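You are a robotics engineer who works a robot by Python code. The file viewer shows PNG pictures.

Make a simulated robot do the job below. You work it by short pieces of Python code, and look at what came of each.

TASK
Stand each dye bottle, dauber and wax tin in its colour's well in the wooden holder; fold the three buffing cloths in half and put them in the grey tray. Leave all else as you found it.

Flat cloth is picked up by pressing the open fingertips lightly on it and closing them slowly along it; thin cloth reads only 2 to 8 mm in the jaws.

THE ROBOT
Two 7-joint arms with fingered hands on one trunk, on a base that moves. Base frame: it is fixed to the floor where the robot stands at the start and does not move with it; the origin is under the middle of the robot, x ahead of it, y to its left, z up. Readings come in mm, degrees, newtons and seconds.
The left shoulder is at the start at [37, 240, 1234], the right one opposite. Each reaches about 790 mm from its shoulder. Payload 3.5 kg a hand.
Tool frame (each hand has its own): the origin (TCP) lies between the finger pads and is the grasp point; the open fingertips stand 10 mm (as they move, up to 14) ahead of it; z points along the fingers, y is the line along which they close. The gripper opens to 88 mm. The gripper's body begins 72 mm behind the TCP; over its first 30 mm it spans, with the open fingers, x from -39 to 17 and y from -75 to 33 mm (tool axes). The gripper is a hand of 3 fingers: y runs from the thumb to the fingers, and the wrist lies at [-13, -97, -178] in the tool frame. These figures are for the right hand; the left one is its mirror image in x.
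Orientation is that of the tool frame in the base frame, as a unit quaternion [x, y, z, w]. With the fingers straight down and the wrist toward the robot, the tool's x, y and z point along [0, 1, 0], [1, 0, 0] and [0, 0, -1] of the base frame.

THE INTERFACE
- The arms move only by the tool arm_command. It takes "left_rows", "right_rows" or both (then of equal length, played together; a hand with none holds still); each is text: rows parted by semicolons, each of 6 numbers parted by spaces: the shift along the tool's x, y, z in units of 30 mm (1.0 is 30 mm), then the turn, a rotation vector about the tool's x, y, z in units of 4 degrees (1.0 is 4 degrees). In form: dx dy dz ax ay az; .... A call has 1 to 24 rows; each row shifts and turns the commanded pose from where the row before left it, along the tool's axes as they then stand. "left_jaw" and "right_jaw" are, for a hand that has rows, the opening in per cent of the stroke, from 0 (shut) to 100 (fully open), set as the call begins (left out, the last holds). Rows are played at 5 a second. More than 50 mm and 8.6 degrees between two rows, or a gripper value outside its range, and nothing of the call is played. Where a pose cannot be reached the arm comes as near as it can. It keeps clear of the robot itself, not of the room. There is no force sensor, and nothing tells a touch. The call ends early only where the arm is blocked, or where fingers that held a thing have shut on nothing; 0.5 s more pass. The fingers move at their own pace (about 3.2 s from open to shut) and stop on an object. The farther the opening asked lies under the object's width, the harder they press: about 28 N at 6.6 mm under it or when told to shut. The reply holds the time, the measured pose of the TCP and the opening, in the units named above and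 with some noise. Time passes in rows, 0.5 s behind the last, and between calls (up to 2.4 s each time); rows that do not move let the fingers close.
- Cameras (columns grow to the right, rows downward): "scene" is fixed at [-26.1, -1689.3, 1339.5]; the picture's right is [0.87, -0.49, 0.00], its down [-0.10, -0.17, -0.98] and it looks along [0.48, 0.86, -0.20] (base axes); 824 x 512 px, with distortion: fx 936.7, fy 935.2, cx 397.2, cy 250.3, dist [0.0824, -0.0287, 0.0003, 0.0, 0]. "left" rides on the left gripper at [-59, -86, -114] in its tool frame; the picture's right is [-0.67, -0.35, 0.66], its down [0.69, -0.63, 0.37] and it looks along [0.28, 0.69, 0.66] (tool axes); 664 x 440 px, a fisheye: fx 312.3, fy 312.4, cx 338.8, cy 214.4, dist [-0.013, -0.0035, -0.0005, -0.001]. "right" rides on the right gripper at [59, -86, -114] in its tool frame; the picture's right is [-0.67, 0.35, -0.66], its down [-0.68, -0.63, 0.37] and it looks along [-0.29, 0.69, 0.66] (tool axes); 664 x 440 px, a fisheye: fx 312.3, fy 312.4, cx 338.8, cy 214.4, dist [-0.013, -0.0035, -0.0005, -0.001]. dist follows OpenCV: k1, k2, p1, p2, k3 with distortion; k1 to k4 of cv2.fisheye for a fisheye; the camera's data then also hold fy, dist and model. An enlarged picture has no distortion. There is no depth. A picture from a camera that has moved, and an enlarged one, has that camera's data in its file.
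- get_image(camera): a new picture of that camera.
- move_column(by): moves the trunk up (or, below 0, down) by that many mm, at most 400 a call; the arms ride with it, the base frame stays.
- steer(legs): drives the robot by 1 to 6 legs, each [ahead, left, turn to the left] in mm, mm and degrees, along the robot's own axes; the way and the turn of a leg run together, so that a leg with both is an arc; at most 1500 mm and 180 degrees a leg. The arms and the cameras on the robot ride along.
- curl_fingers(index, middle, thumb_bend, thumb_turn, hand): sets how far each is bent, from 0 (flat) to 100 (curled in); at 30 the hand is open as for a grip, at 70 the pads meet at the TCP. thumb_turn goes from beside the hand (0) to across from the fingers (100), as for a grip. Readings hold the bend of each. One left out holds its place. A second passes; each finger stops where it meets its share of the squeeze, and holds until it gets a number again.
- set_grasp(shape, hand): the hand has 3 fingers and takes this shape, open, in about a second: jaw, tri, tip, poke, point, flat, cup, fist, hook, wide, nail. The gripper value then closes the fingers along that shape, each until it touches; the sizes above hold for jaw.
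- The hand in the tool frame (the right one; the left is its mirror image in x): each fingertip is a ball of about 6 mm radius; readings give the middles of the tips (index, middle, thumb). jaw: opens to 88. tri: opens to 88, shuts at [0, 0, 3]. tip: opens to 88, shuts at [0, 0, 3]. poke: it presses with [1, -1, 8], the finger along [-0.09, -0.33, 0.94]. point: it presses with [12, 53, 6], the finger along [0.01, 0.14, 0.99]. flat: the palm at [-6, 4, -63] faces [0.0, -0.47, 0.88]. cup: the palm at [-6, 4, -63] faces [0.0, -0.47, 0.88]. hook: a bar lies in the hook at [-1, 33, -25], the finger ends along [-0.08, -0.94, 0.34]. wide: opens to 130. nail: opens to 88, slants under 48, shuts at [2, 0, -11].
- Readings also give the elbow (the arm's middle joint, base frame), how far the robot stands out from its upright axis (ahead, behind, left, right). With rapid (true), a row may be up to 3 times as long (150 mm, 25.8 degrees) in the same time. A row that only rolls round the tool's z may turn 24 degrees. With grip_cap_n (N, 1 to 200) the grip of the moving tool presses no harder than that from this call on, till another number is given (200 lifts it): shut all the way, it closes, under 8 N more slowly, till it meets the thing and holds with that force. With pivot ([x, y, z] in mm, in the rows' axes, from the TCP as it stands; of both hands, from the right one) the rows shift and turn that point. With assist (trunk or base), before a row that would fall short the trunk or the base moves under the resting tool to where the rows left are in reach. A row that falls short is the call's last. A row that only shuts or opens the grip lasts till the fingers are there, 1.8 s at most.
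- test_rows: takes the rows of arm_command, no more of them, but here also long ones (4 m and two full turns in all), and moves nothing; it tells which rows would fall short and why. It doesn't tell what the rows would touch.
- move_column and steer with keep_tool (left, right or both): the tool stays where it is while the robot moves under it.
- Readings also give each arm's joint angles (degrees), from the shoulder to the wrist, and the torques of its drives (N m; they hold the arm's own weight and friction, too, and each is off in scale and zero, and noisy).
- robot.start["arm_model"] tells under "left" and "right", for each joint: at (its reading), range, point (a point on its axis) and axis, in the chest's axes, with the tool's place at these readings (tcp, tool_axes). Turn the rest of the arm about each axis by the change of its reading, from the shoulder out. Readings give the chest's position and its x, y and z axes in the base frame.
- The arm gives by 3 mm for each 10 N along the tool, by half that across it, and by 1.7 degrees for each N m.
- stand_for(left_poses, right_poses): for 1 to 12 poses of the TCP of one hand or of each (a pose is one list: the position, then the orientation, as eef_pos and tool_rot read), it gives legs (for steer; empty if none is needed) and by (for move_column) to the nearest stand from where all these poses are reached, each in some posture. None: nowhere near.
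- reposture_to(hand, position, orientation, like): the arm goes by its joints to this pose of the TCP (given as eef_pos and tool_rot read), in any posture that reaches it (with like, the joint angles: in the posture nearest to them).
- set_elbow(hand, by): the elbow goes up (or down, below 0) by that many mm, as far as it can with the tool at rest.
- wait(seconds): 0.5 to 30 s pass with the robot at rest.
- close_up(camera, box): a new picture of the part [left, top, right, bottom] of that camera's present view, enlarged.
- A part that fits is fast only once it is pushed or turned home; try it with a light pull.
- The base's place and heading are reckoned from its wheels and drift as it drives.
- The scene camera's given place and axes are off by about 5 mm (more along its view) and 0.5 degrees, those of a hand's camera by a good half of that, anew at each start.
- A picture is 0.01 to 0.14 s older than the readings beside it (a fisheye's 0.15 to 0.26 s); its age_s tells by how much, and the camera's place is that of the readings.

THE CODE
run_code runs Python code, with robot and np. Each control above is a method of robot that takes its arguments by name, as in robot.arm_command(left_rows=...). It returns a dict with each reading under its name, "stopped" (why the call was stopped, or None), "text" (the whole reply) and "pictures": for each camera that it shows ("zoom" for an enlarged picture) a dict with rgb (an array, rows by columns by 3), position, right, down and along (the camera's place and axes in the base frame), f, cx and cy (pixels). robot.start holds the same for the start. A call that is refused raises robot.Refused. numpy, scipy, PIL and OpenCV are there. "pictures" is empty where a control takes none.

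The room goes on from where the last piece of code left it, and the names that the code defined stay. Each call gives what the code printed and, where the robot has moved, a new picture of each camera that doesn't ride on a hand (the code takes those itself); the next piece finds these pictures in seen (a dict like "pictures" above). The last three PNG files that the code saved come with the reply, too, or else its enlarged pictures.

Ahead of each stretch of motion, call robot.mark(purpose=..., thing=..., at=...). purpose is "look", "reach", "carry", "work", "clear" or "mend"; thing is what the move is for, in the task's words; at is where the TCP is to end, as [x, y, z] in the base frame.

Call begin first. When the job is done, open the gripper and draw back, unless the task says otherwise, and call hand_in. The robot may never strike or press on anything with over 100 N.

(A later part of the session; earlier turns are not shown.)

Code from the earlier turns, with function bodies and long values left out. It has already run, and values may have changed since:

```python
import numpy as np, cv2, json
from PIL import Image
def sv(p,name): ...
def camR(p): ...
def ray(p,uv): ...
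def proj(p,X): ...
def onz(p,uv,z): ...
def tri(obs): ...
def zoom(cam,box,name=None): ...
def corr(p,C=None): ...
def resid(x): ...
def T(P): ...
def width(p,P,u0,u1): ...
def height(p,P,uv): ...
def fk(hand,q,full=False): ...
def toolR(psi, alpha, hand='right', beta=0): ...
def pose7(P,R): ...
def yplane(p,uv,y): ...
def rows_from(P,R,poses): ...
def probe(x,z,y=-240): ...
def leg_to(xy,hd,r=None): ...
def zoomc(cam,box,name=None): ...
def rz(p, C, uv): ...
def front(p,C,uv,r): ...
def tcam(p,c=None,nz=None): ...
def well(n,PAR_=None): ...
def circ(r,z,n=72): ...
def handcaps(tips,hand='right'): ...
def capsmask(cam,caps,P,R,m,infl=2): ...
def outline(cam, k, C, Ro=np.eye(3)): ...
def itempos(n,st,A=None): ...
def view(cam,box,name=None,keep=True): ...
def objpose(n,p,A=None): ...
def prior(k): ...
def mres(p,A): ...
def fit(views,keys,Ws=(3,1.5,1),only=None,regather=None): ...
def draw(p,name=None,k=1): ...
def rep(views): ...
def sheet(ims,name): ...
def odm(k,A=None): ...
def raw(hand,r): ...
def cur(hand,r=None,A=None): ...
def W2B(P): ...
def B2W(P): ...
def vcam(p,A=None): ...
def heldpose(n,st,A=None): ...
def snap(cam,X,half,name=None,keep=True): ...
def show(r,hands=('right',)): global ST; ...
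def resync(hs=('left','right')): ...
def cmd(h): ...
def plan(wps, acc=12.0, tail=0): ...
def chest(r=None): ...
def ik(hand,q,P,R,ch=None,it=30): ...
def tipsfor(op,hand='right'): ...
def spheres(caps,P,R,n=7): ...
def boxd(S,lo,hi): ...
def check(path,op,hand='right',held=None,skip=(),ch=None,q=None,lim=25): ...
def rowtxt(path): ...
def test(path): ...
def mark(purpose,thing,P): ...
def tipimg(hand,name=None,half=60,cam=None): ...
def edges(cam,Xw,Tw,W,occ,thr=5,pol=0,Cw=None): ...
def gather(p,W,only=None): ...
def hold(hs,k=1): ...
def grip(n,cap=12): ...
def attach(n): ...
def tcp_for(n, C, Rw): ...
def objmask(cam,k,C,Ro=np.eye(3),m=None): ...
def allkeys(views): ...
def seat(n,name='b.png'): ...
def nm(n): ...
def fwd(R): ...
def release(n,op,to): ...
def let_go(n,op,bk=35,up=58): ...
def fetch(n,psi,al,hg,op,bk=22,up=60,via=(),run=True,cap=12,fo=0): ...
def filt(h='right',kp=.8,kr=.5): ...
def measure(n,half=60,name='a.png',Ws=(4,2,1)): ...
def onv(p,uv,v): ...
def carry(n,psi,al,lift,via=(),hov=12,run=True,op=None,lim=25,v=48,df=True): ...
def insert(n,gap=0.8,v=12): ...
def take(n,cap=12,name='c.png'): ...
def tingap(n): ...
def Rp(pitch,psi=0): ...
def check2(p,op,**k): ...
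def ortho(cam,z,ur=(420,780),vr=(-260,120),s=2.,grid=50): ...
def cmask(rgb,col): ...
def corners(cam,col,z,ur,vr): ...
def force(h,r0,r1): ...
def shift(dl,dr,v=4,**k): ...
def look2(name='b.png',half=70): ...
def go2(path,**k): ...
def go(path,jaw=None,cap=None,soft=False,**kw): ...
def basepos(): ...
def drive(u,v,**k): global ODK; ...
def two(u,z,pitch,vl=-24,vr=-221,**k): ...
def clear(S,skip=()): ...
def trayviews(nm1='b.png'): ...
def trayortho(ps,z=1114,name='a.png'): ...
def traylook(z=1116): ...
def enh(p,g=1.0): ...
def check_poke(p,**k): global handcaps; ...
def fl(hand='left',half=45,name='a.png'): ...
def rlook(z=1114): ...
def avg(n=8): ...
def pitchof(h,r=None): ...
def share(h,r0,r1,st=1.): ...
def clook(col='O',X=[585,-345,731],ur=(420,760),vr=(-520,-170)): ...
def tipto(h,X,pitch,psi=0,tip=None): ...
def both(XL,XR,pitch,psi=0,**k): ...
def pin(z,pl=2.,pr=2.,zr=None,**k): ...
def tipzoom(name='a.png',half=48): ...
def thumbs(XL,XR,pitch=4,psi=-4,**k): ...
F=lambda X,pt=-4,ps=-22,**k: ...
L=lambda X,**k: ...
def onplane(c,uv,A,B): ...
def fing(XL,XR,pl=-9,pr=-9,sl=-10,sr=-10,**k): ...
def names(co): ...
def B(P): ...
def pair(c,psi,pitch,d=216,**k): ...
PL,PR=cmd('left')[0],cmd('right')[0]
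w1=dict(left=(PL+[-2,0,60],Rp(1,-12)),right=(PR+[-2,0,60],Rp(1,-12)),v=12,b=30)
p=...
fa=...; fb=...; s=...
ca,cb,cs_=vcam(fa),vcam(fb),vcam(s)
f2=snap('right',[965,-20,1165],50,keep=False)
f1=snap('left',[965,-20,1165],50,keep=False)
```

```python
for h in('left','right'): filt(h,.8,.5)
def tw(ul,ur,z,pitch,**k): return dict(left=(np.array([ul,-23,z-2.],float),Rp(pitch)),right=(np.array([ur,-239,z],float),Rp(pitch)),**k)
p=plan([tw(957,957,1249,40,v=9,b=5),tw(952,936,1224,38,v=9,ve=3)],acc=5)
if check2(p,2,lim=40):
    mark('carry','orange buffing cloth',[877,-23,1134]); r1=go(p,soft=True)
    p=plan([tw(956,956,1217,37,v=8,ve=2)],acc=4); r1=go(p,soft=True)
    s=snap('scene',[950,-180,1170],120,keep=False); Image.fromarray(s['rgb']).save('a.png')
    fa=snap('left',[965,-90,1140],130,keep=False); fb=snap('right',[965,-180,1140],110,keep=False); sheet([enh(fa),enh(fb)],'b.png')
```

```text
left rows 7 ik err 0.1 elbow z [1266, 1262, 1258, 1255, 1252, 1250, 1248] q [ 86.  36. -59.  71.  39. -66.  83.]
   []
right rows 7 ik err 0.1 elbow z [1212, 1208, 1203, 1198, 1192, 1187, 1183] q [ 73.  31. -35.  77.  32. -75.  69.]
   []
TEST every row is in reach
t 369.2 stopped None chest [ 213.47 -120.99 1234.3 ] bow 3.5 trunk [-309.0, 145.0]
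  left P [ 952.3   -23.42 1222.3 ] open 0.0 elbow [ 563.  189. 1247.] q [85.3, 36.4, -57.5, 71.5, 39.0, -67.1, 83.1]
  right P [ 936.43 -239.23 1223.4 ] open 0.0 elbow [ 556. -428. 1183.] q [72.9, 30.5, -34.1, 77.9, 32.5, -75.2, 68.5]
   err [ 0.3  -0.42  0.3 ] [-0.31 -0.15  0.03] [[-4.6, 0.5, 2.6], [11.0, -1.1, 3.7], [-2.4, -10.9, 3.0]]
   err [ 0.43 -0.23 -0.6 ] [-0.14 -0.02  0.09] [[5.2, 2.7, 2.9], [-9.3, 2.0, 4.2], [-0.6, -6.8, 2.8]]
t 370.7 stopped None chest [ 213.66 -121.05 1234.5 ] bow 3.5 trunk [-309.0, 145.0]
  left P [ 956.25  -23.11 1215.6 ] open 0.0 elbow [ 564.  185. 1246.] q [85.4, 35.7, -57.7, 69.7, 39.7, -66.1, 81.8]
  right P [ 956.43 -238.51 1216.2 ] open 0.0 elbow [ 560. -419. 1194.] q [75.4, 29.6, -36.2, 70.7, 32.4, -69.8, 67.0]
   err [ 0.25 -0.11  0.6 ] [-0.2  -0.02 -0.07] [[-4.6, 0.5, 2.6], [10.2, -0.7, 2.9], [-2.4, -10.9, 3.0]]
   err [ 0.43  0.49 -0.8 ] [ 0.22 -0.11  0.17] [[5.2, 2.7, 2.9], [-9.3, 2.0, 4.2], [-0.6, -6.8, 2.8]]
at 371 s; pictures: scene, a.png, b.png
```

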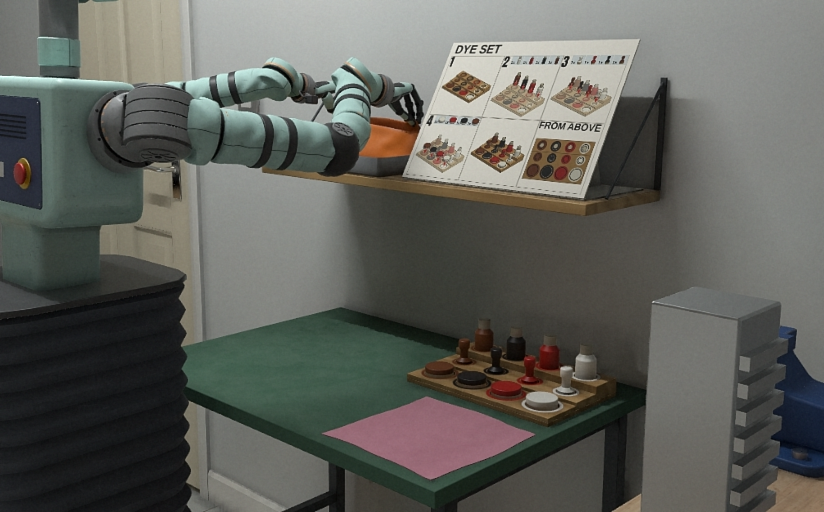

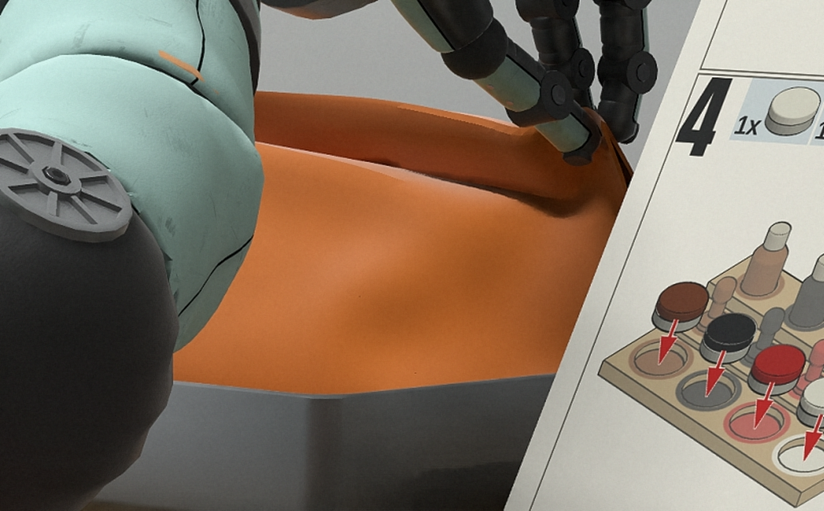

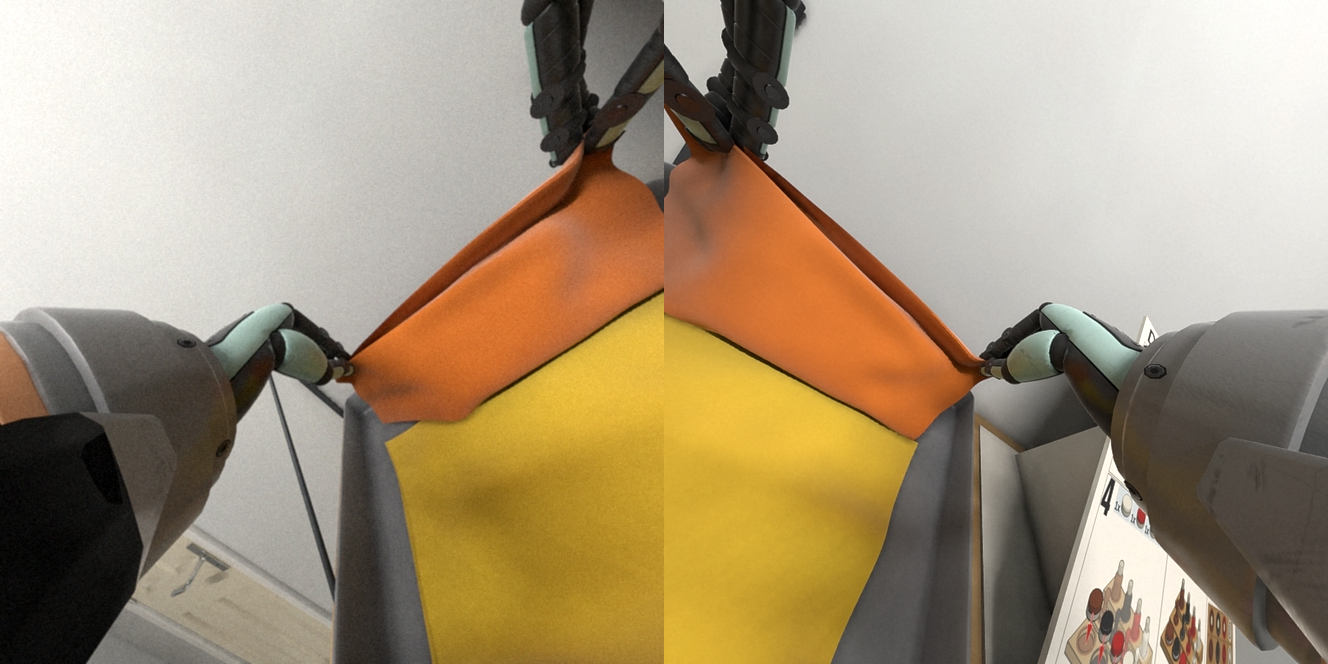

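```python
fa=snap('left',[950,-30,1120],45,keep=False); fb=snap('right',[948,-235,1120],45,keep=False); sheet([enh(fa),enh(fb)],'a.png')
ga=snap('left',[955,-225,1140],70,keep=False); gb=snap('right',[955,-30,1140],70,keep=False); sheet([enh(ga),enh(gb)],'b.png')
a=snap('left',[945,-110,1115],150,keep=False); b=snap('right',[945,-135,1115],150,keep=False); trayortho([a,b],1115,'c.png')
```

```text
at 371 s; pictures: a.png, b.png, c.png
```

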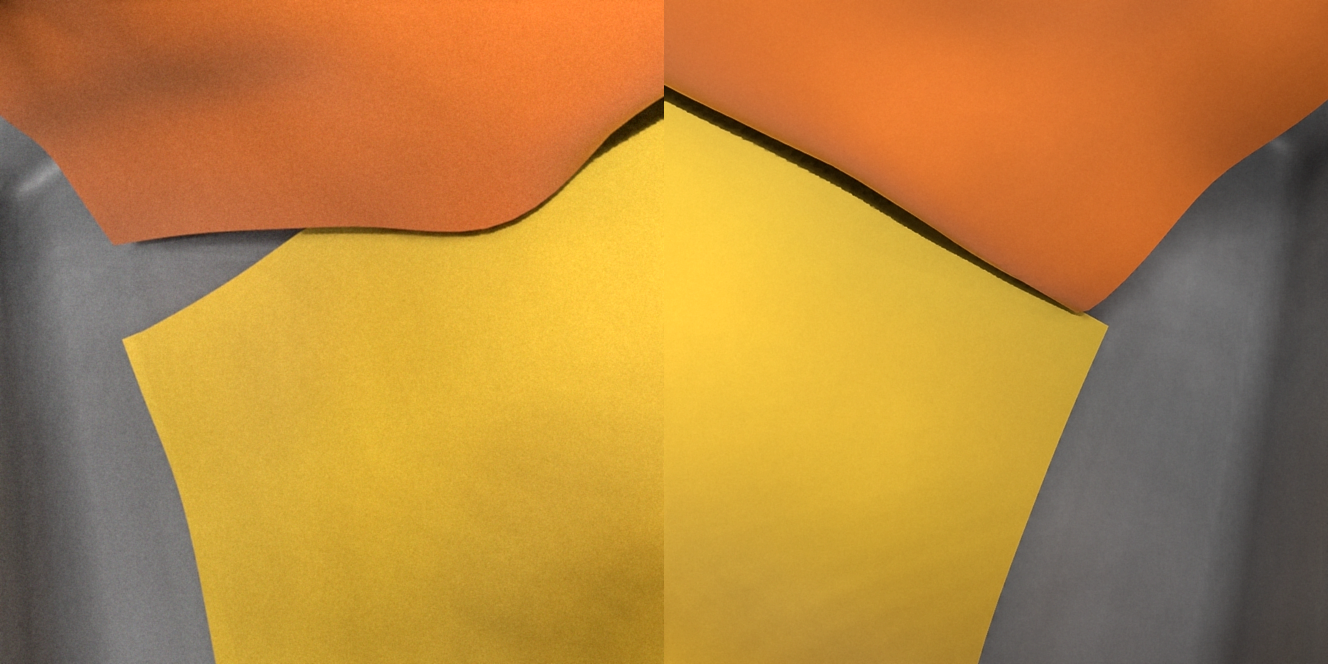

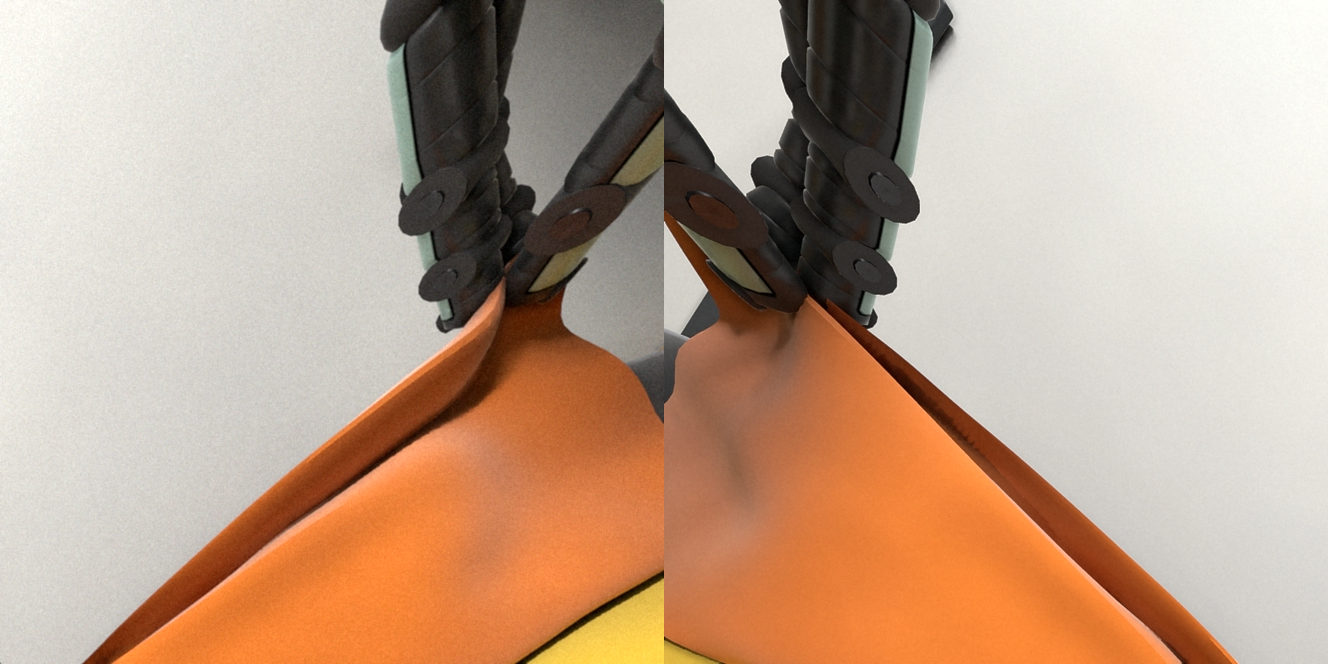

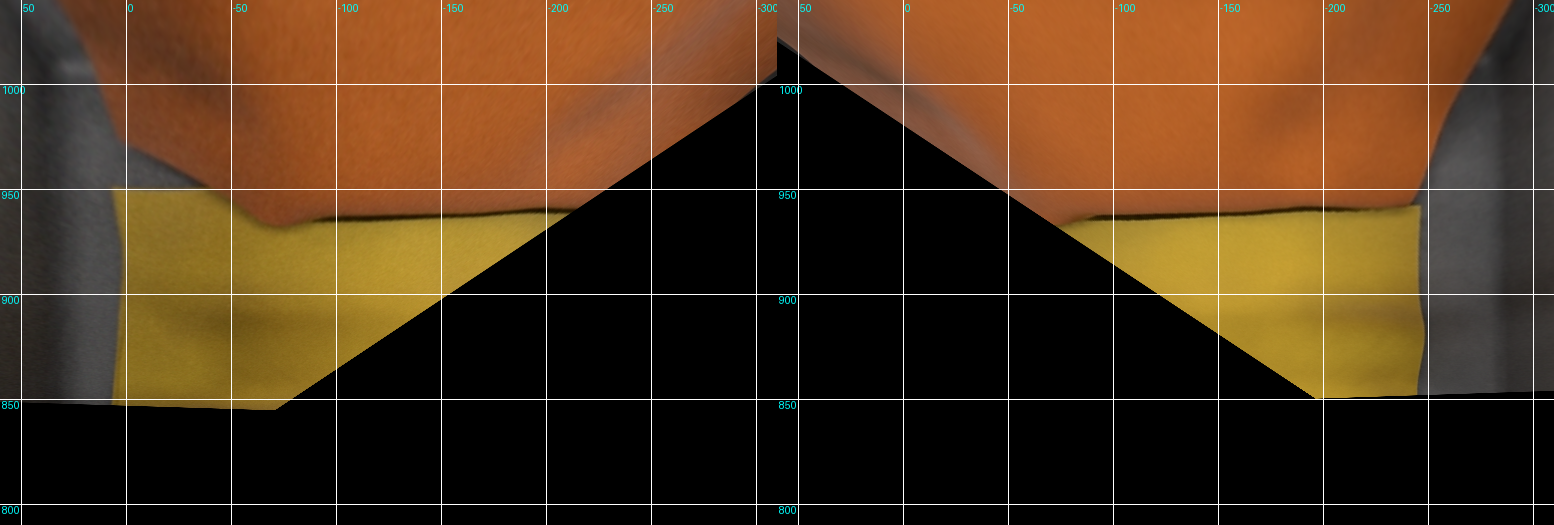

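```python
def tw2(ul,zl,ur,zr,pitch,**k): return dict(left=(np.array([ul,-23,zl],float),Rp(pitch)),right=(np.array([ur,-239,zr],float),Rp(pitch)),**k)
p=plan([tw2(958,1205,948,1209,36,v=8,b=6),tw2(936,1188,930,1192,29,v=12,b=12),tw2(908,1168,906,1170,21,v=12)],acc=5)
if check2(p,2,lim=40):
    r1=go(p,soft=True)
    a=snap('left',[925,-90,1125],140,keep=False); b=snap('right',[925,-160,1125],140,keep=False); trayortho([a,b],1115,'a.png'); sheet([enh(a),enh(b)],'b.png')
```

```text
left rows 11 ik err 0.2 elbow z [1243, 1242, 1242, 1242, 1241, 1241, 1241, 1241, 1240, 1240, 1240] q [ 84.  37. -57.  75.  59. -80.  80.]
   []
right rows 11 ik err 0.2 elbow z [1190, 1187, 1186, 1185, 1184, 1183, 1182, 1181, 1179, 1178, 1177] q [ 72.  29. -33.  77.  50. -90.  69.]
   ['hand-trayR 34 @11']
TEST every row is in reach
t 373.5 stopped None chest [ 213.59 -120.93 1233.7 ] bow 3.5 trunk [-309.0, 145.0]
  left P [ 909.04  -22.44 1167.4 ] open 0.0 elbow [ 560.  199. 1244.] q [84.2, 38.1, -57.5, 76.0, 59.5, -79.7, 81.0]
  right P [ 906.13 -238.81 1169.2 ] open 0.0 elbow [ 556. -423. 1177.] q [72.1, 29.3, -32.6, 77.6, 49.4, -90.7, 69.0]
   err [ 1.04  0.56 -0.6 ] [-0.13 -0.14 -0.1 ] [[-4.6, 0.5, 2.6], [10.3, -1.6, 4.1], [-2.7, -10.5, 3.6]]
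   err [ 0.13  0.19 -0.8 ] [-0.18 -0.04 -0.2 ] [[5.2, 2.7, 2.9], [-9.3, 2.0, 4.2], [-1.4, -5.6, 2.9]]
at 374 s; pictures: scene, a.png, b.png
```

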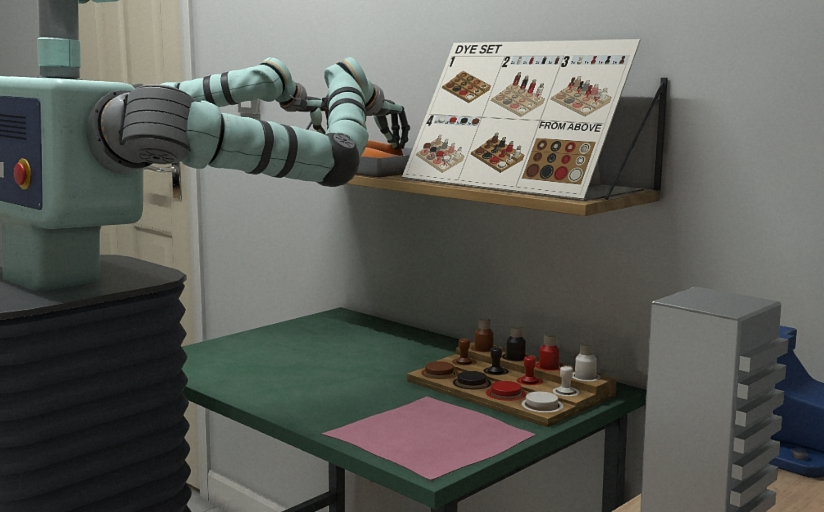

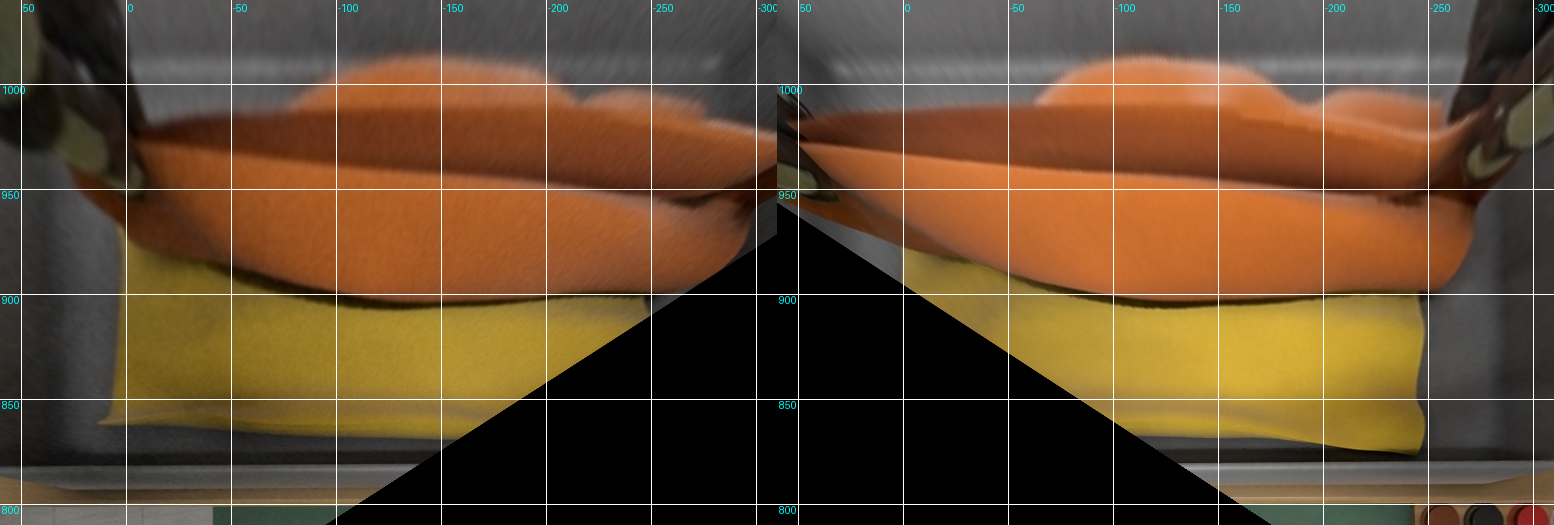

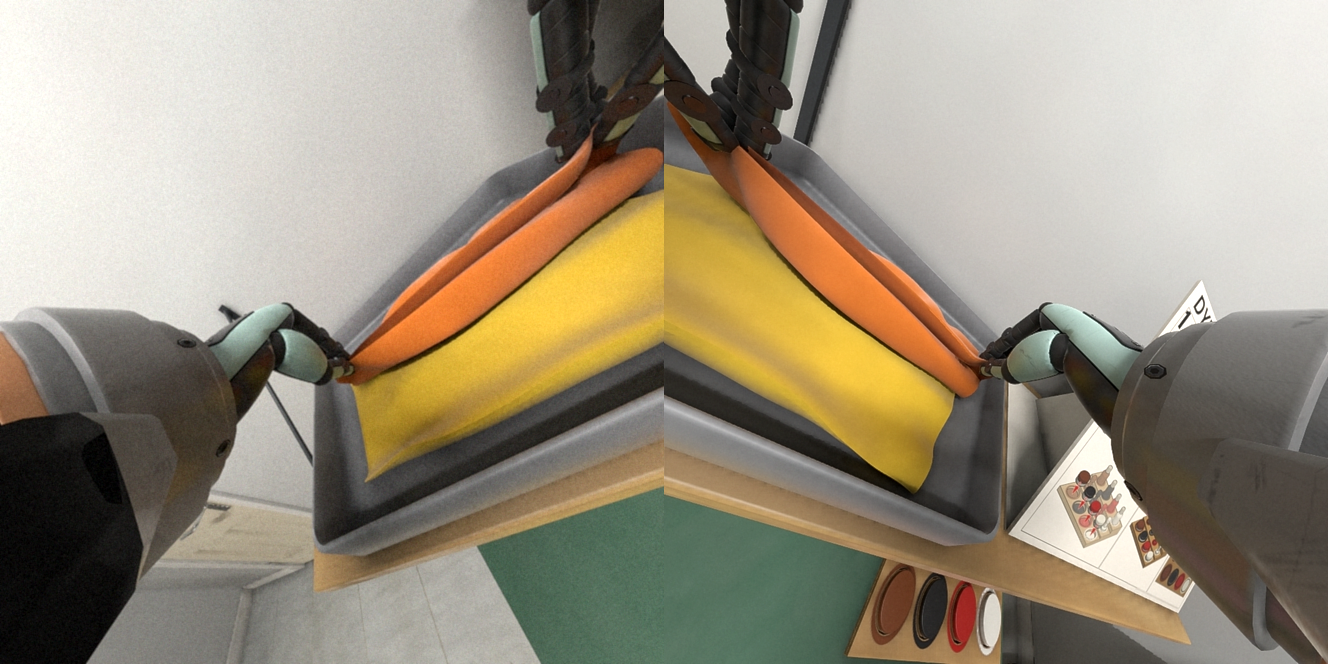

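```python
fa=snap('left',[985,-170,1125],80,keep=False); fb=snap('right',[985,-170,1125],80,keep=False); sheet([enh(fa),enh(fb)],'a.png')
s=snap('scene',[940,-200,1150],90,keep=False); enh(s).save('b.png')
for h in('left','right'): print(vcam(snap(h,cur(h)[0],50,keep=False))['position'])
```

```text
[ 786.95  -83.32 1245.7 ]
[ 789.61 -181.6  1244.32]
at 374 s; pictures: a.png, b.png
```

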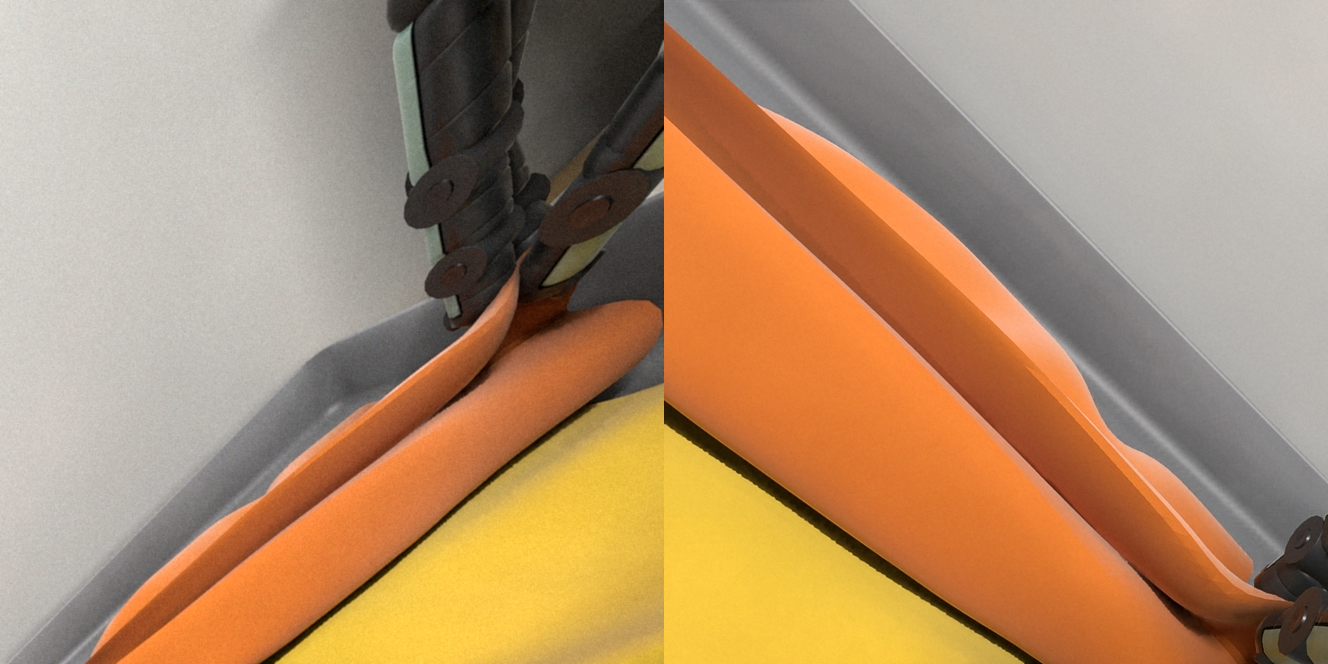

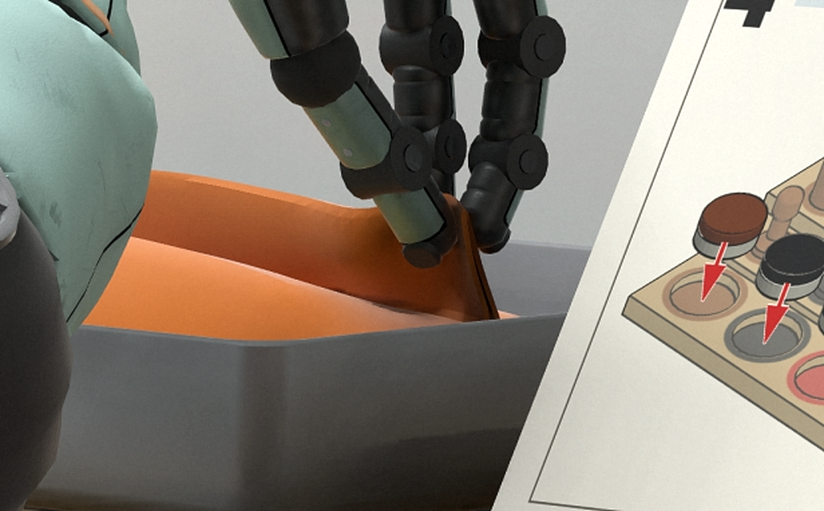

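```python
p=plan([tw2(885,1158,884,1159,14,v=11,b=8),tw2(871,1144,870,1145,8,v=9,b=5),tw2(867,1135,866,1136,5,v=6)],acc=5)
if check2(p,2,lim=40):
    r1=go(p,soft=True)
    a=snap('left',[905,-90,1120],140,keep=False); b=snap('right',[905,-160,1120],140,keep=False); trayortho([a,b],1117,'a.png'); sheet([enh(a),enh(b)],'b.png')
```

```text
left rows 12 ik err 0.2 elbow z [1243, 1243, 1244, 1245, 1245, 1245, 1245, 1245, 1245, 1244, 1244, 1243] q [ 84.  38. -57.  75.  78. -91.  80.]
   ['hand-shelf 16 @12', 'hand-trayF 18 @12', 'hand-trayL 38 @12']
right rows 12 ik err 0.2 elbow z [1176, 1175, 1175, 1175, 1174, 1174, 1174, 1173, 1173, 1173, 1173, 1173] q [  72.   28.  -30.   76.   66. -107.   72.]
   ['hand-shelf 17 @12', 'hand-trayF 18 @12', 'hand-trayR 26 @12']
TEST every row is in reach
t 376.7 stopped None chest [ 213.14 -120.69 1233.8 ] bow 3.5 trunk [-309.0, 145.0]
  left P [ 866.66  -22.35 1134.9 ] open 0.0 elbow [ 561.  196. 1244.] q [84.4, 37.7, -56.5, 75.5, 78.2, -92.3, 80.9]
  right P [ 866.02 -238.45 1136.6 ] open 0.0 elbow [ 557. -416. 1174.] q [71.9, 27.5, -29.6, 76.4, 65.9, -108.1, 72.8]
   err [-0.34  0.65 -0.1 ] [-0.05  0.09  0.15] [[-5.2, 2.6, 3.0], [9.0, -2.4, 3.2], [-3.9, -9.2, 2.8]]
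   err [0.02 0.55 0.6 ] [-0.14  0.02 -0.01] [[5.2, 2.7, 2.9], [-9.7, 1.9, 5.4], [-1.4, -5.6, 2.9]]
at 377 s; pictures: scene, a.png, b.png
```

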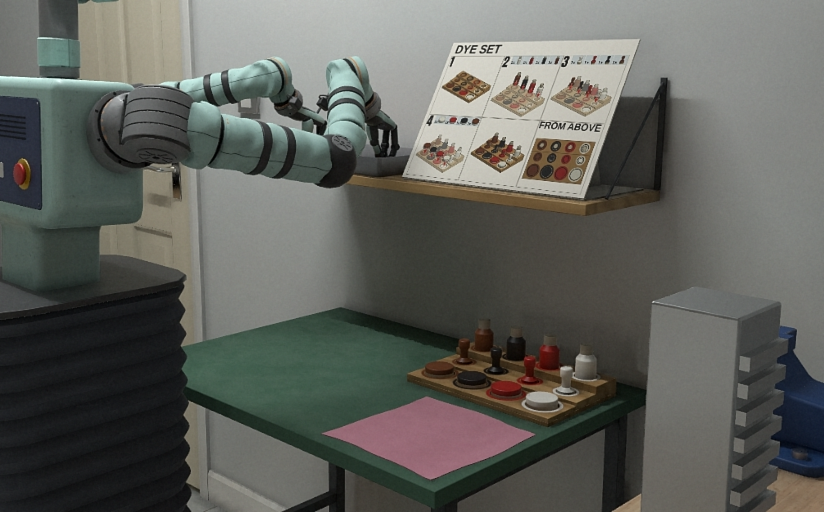

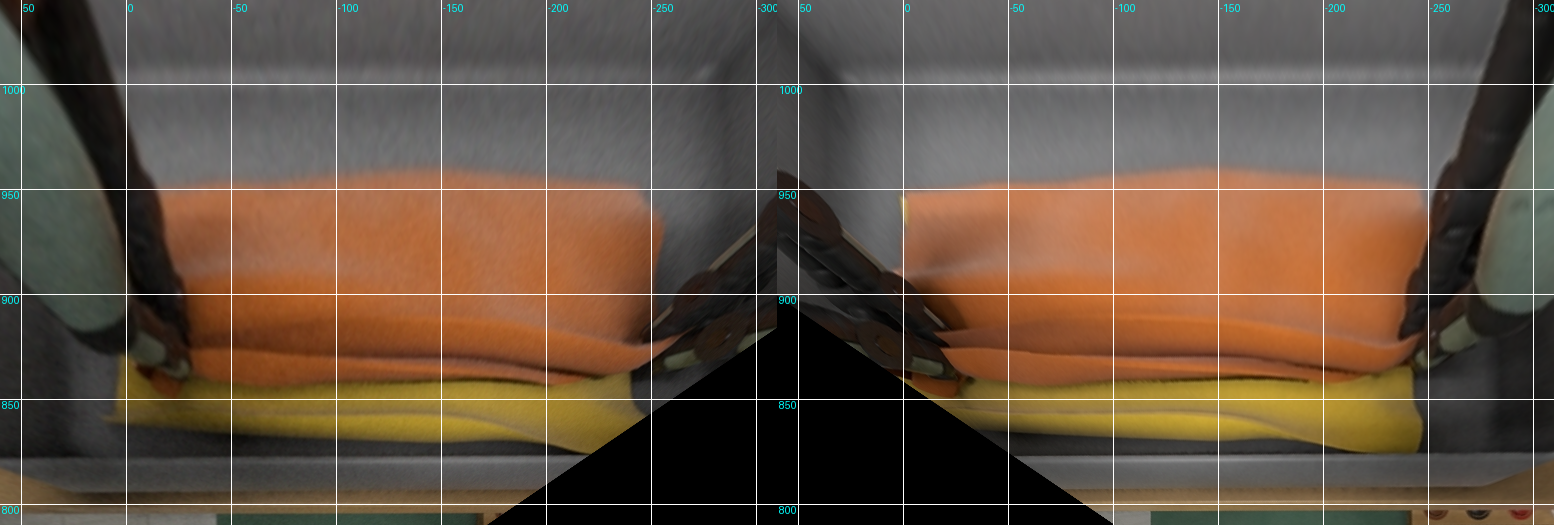

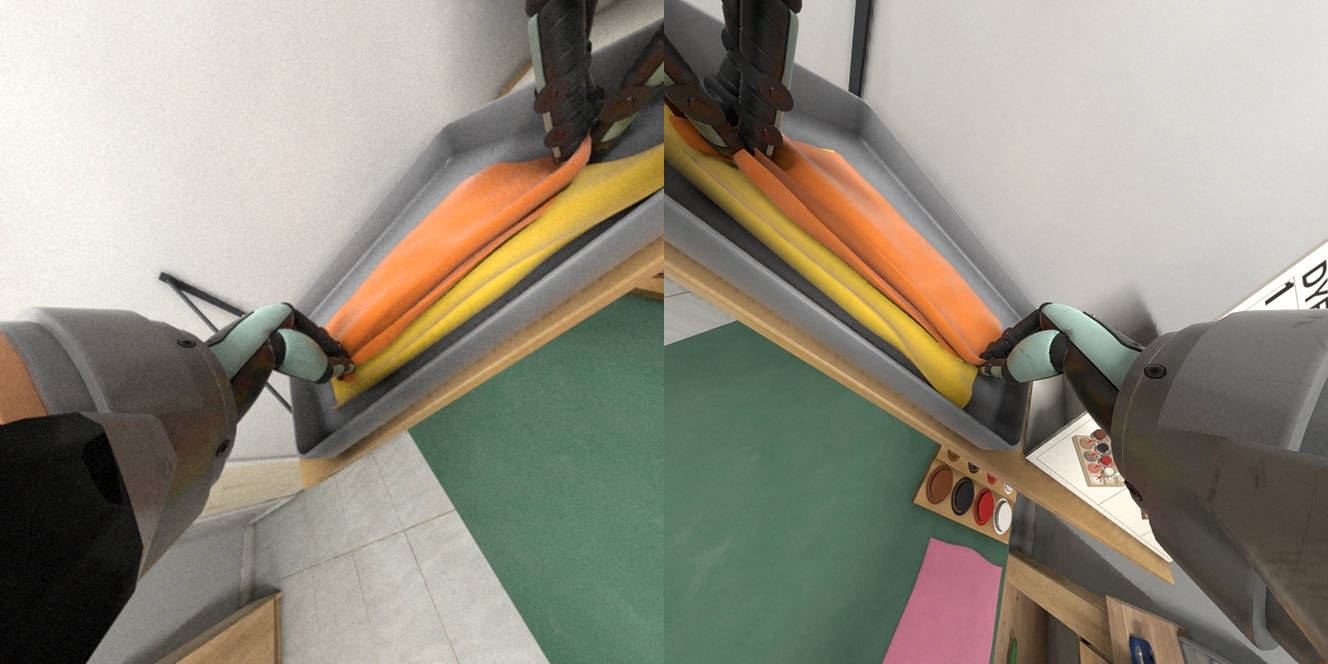

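```python
fa=snap('left',[935,-235,1118],45,keep=False); fb=snap('right',[935,-235,1118],45,keep=False); sheet([enh(fa),enh(fb)],'a.png')
fa=snap('right',[935,-10,1118],45,keep=False); fb=snap('right',[870,-170,1120],45,keep=False); sheet([enh(fa),enh(fb)],'b.png')
```

```text
at 377 s; pictures: a.png, b.png
```

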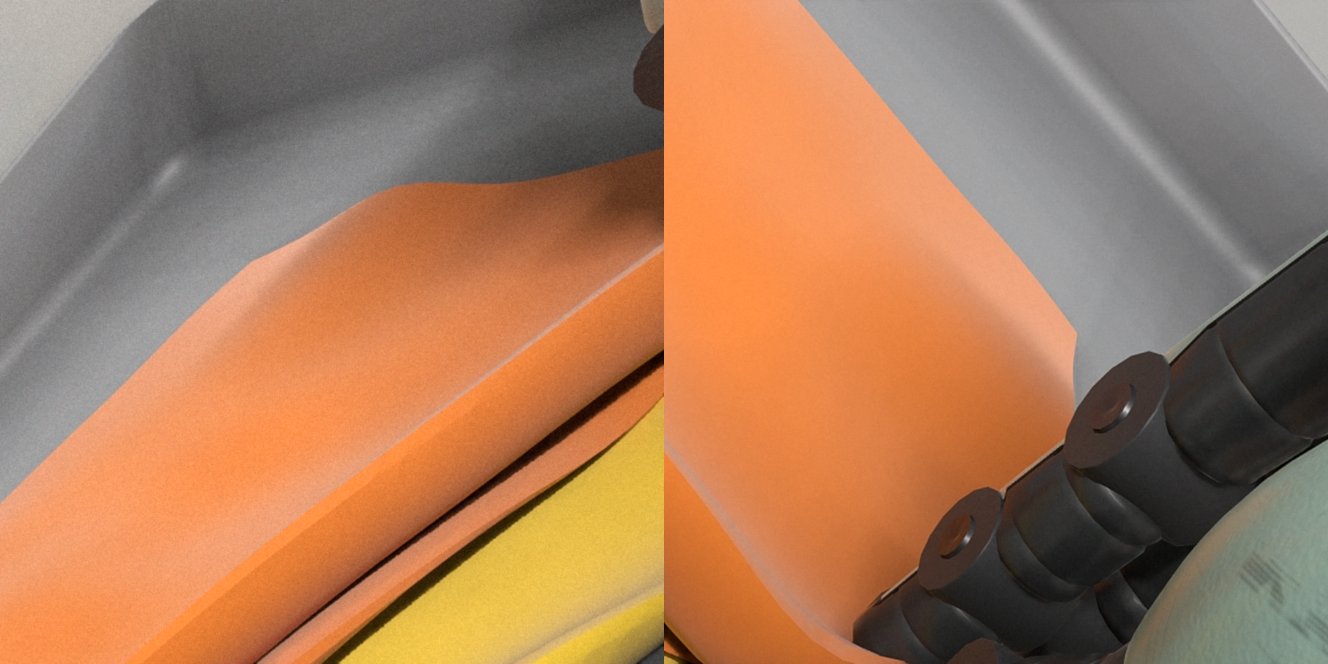

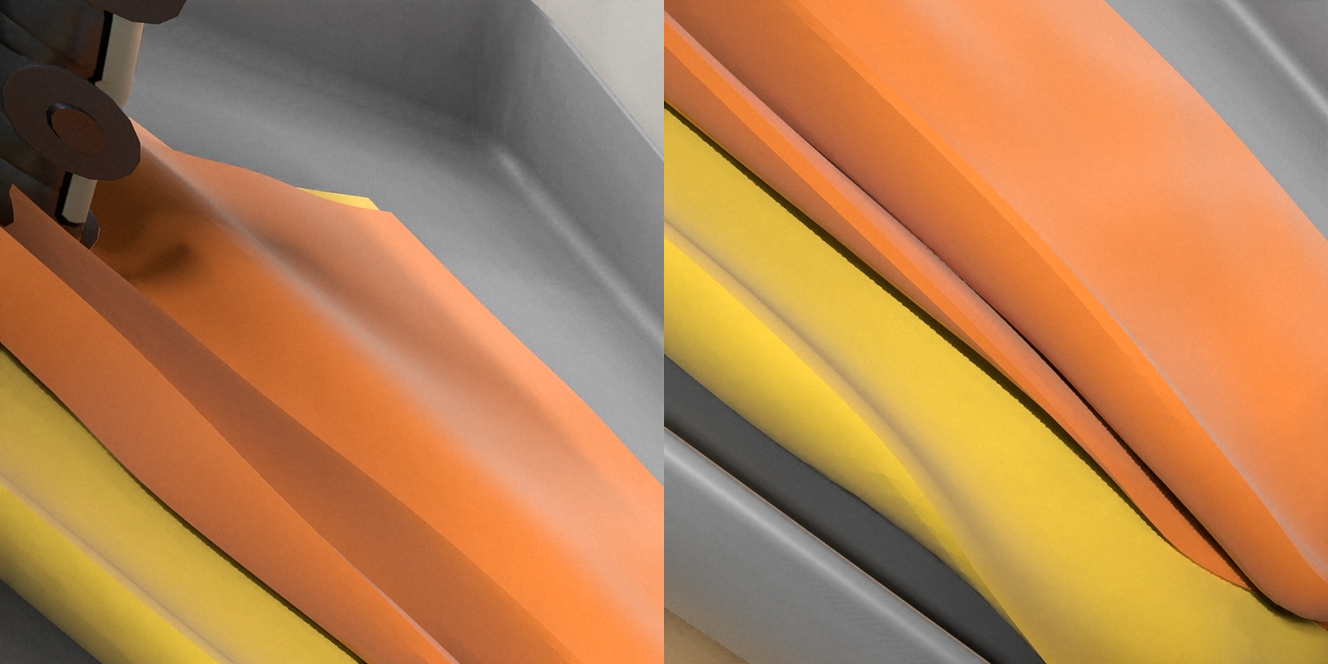

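```python
p=plan([tw2(856,1134,855,1134.5,3,v=5)],acc=4)
if check2(p,2,lim=40):
    r1=go(p,soft=True)
    a=snap('left',[905,-90,1120],140,keep=False); b=snap('right',[905,-160,1120],140,keep=False); trayortho([a,b],1117,'a.png'); sheet([enh(a),enh(b)],'b.png')
```

```text
left rows 3 ik err 0.1 elbow z [1243, 1243, 1244] q [ 84.  38. -57.  76.  81. -94.  82.]
   ['hand-trayF 12 @3', 'hand-shelf 16 @3', 'hand-trayL 38 @3']
right rows 3 ik err 0.1 elbow z [1172, 1171, 1170] q [  71.   27.  -29.   77.   68. -111.   74.]
   ['hand-trayF 12 @3', 'hand-shelf 16 @3', 'hand-trayR 25 @3']
TEST every row is in reach
t 378.0 stopped None chest [ 213.32 -121.16 1233.8 ] bow 3.5 trunk [-309.0, 145.0]
  left P [ 856.48  -22.61 1134.5 ] open 0.0 elbow [ 560.  200. 1246.] q [84.4, 38.4, -56.5, 77.3, 80.8, -94.8, 82.3]
  right P [ 855.41 -239.1  1134.4 ] open 0.0 elbow [ 555. -418. 1171.] q [71.3, 27.6, -29.0, 78.1, 68.8, -111.8, 74.9]
   err [0.48 0.39 0.5 ] [ 0.09 -0.37  0.06] [[-4.9, 3.0, 3.7], [9.7, -3.4, 2.1], [-5.4, -7.9, 2.9]]
   err [ 0.41 -0.1  -0.1 ] [-0.02 -0.02 -0.03] [[5.2, 2.7, 2.9], [-9.7, 1.9, 5.4], [-1.4, -5.6, 2.9]]
at 378 s; pictures: scene, a.png, b.png
```

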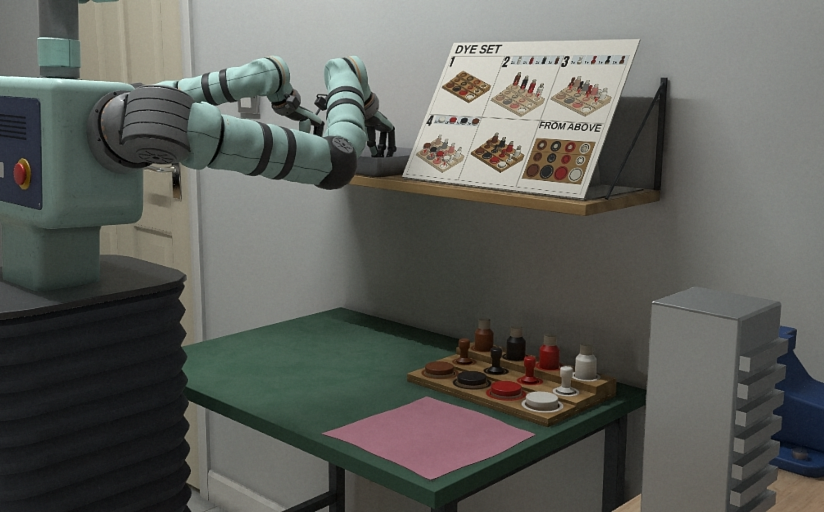

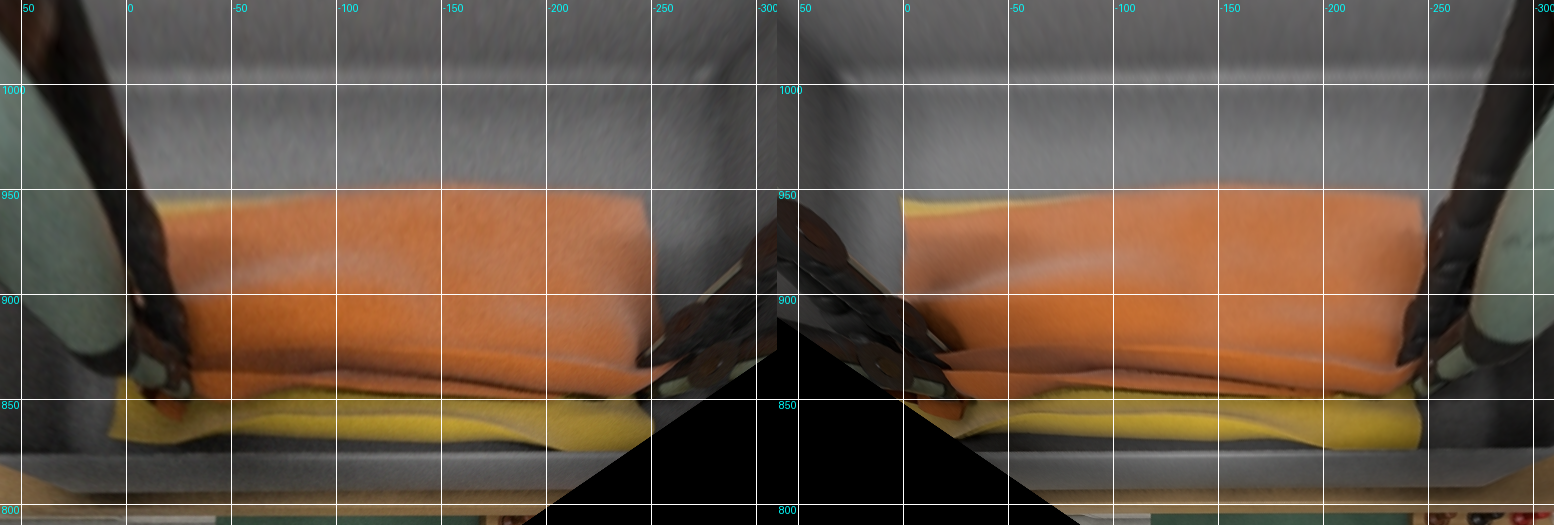

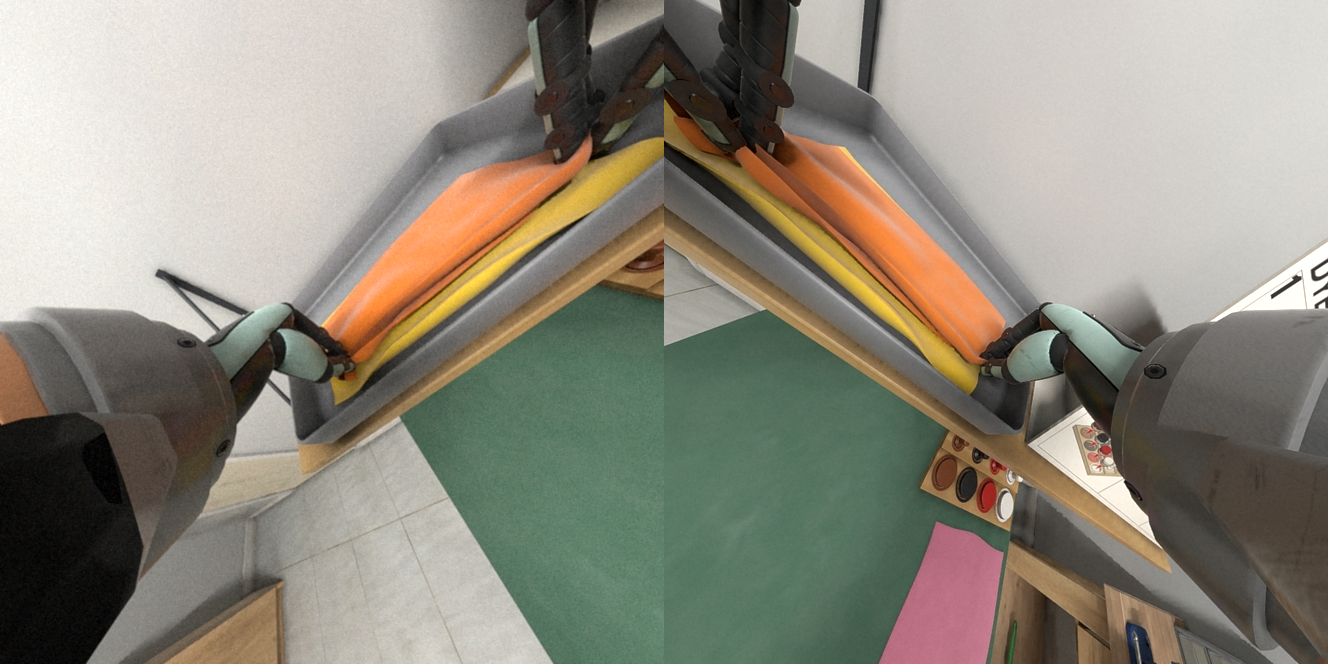

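```python
a_=tw2(859,1136,858,1136,2); b_=tw2(861,1138,860,1138,2)
p=plan([tw2(861,1139,860,1139,2,v=1.6,b=1),tw2(861,1180,860,1180,4,v=16,b=20),tw2(830,1225,830,1225,14,v=22)],acc=6)
if check2(p,20,lim=30):
    mark('clear','orange buffing cloth',[830,-23,1225]); r1=go(p,jaw=20,soft=True)
    a,b=traylook(1118)
    fa=snap('left',[895,-5,1118],70,keep=False); fb=snap('right',[895,-240,1118],70,keep=False); sheet([enh(fa),enh(fb)],'c.png')
```

```text
left rows 12 ik err 0.2 elbow z [1244, 1245, 1246, 1247, 1250, 1255, 1263, 1269, 1273, 1277, 1280, 1281] q [  89.   45.  -54.   90.   80. -100.   91.]
   ['hand-trayF 10 @1', 'hand-shelf 16 @1']
right rows 12 ik err 0.2 elbow z [1172, 1173, 1175, 1177, 1180, 1185, 1192, 1196, 1195, 1194, 1194, 1194] q [  75.   31.  -26.   91.   70. -120.   82.]
   ['hand-trayF 9 @1', 'hand-shelf 16 @1', 'hand-trayR 26 @1']
TEST every row is in reach
t 381.5 stopped None chest [ 212.96 -120.95 1234.3 ] bow 3.5 trunk [-309.0, 145.0]
  left P [ 829.96  -24.23 1223.9 ] open 20.5 elbow [ 551.  222. 1283.] q [89.3, 44.7, -54.2, 90.5, 80.5, -101.1, 91.5]
  right P [ 829.93 -239.67 1224.1 ] open 22.1 elbow [ 557. -436. 1199.] q [74.8, 32.3, -27.4, 91.2, 71.6, -119.5, 83.3]
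   err [-0.04 -1.23 -1.1 ] [0.13 0.03 0.03] [[-5.0, 16.0, 2.6], [9.2, 15.2, 3.6], [-0.5, -16.6, 1.8]]
   err [-0.07 -0.67 -0.9 ] [-0.19  0.07 -0.01] [[5.5, 16.6, 3.0], [-8.7, 16.3, 3.5], [-0.1, -16.9, 1.5]]
at 382 s; pictures: scene, b.png, a.png, c.png
```

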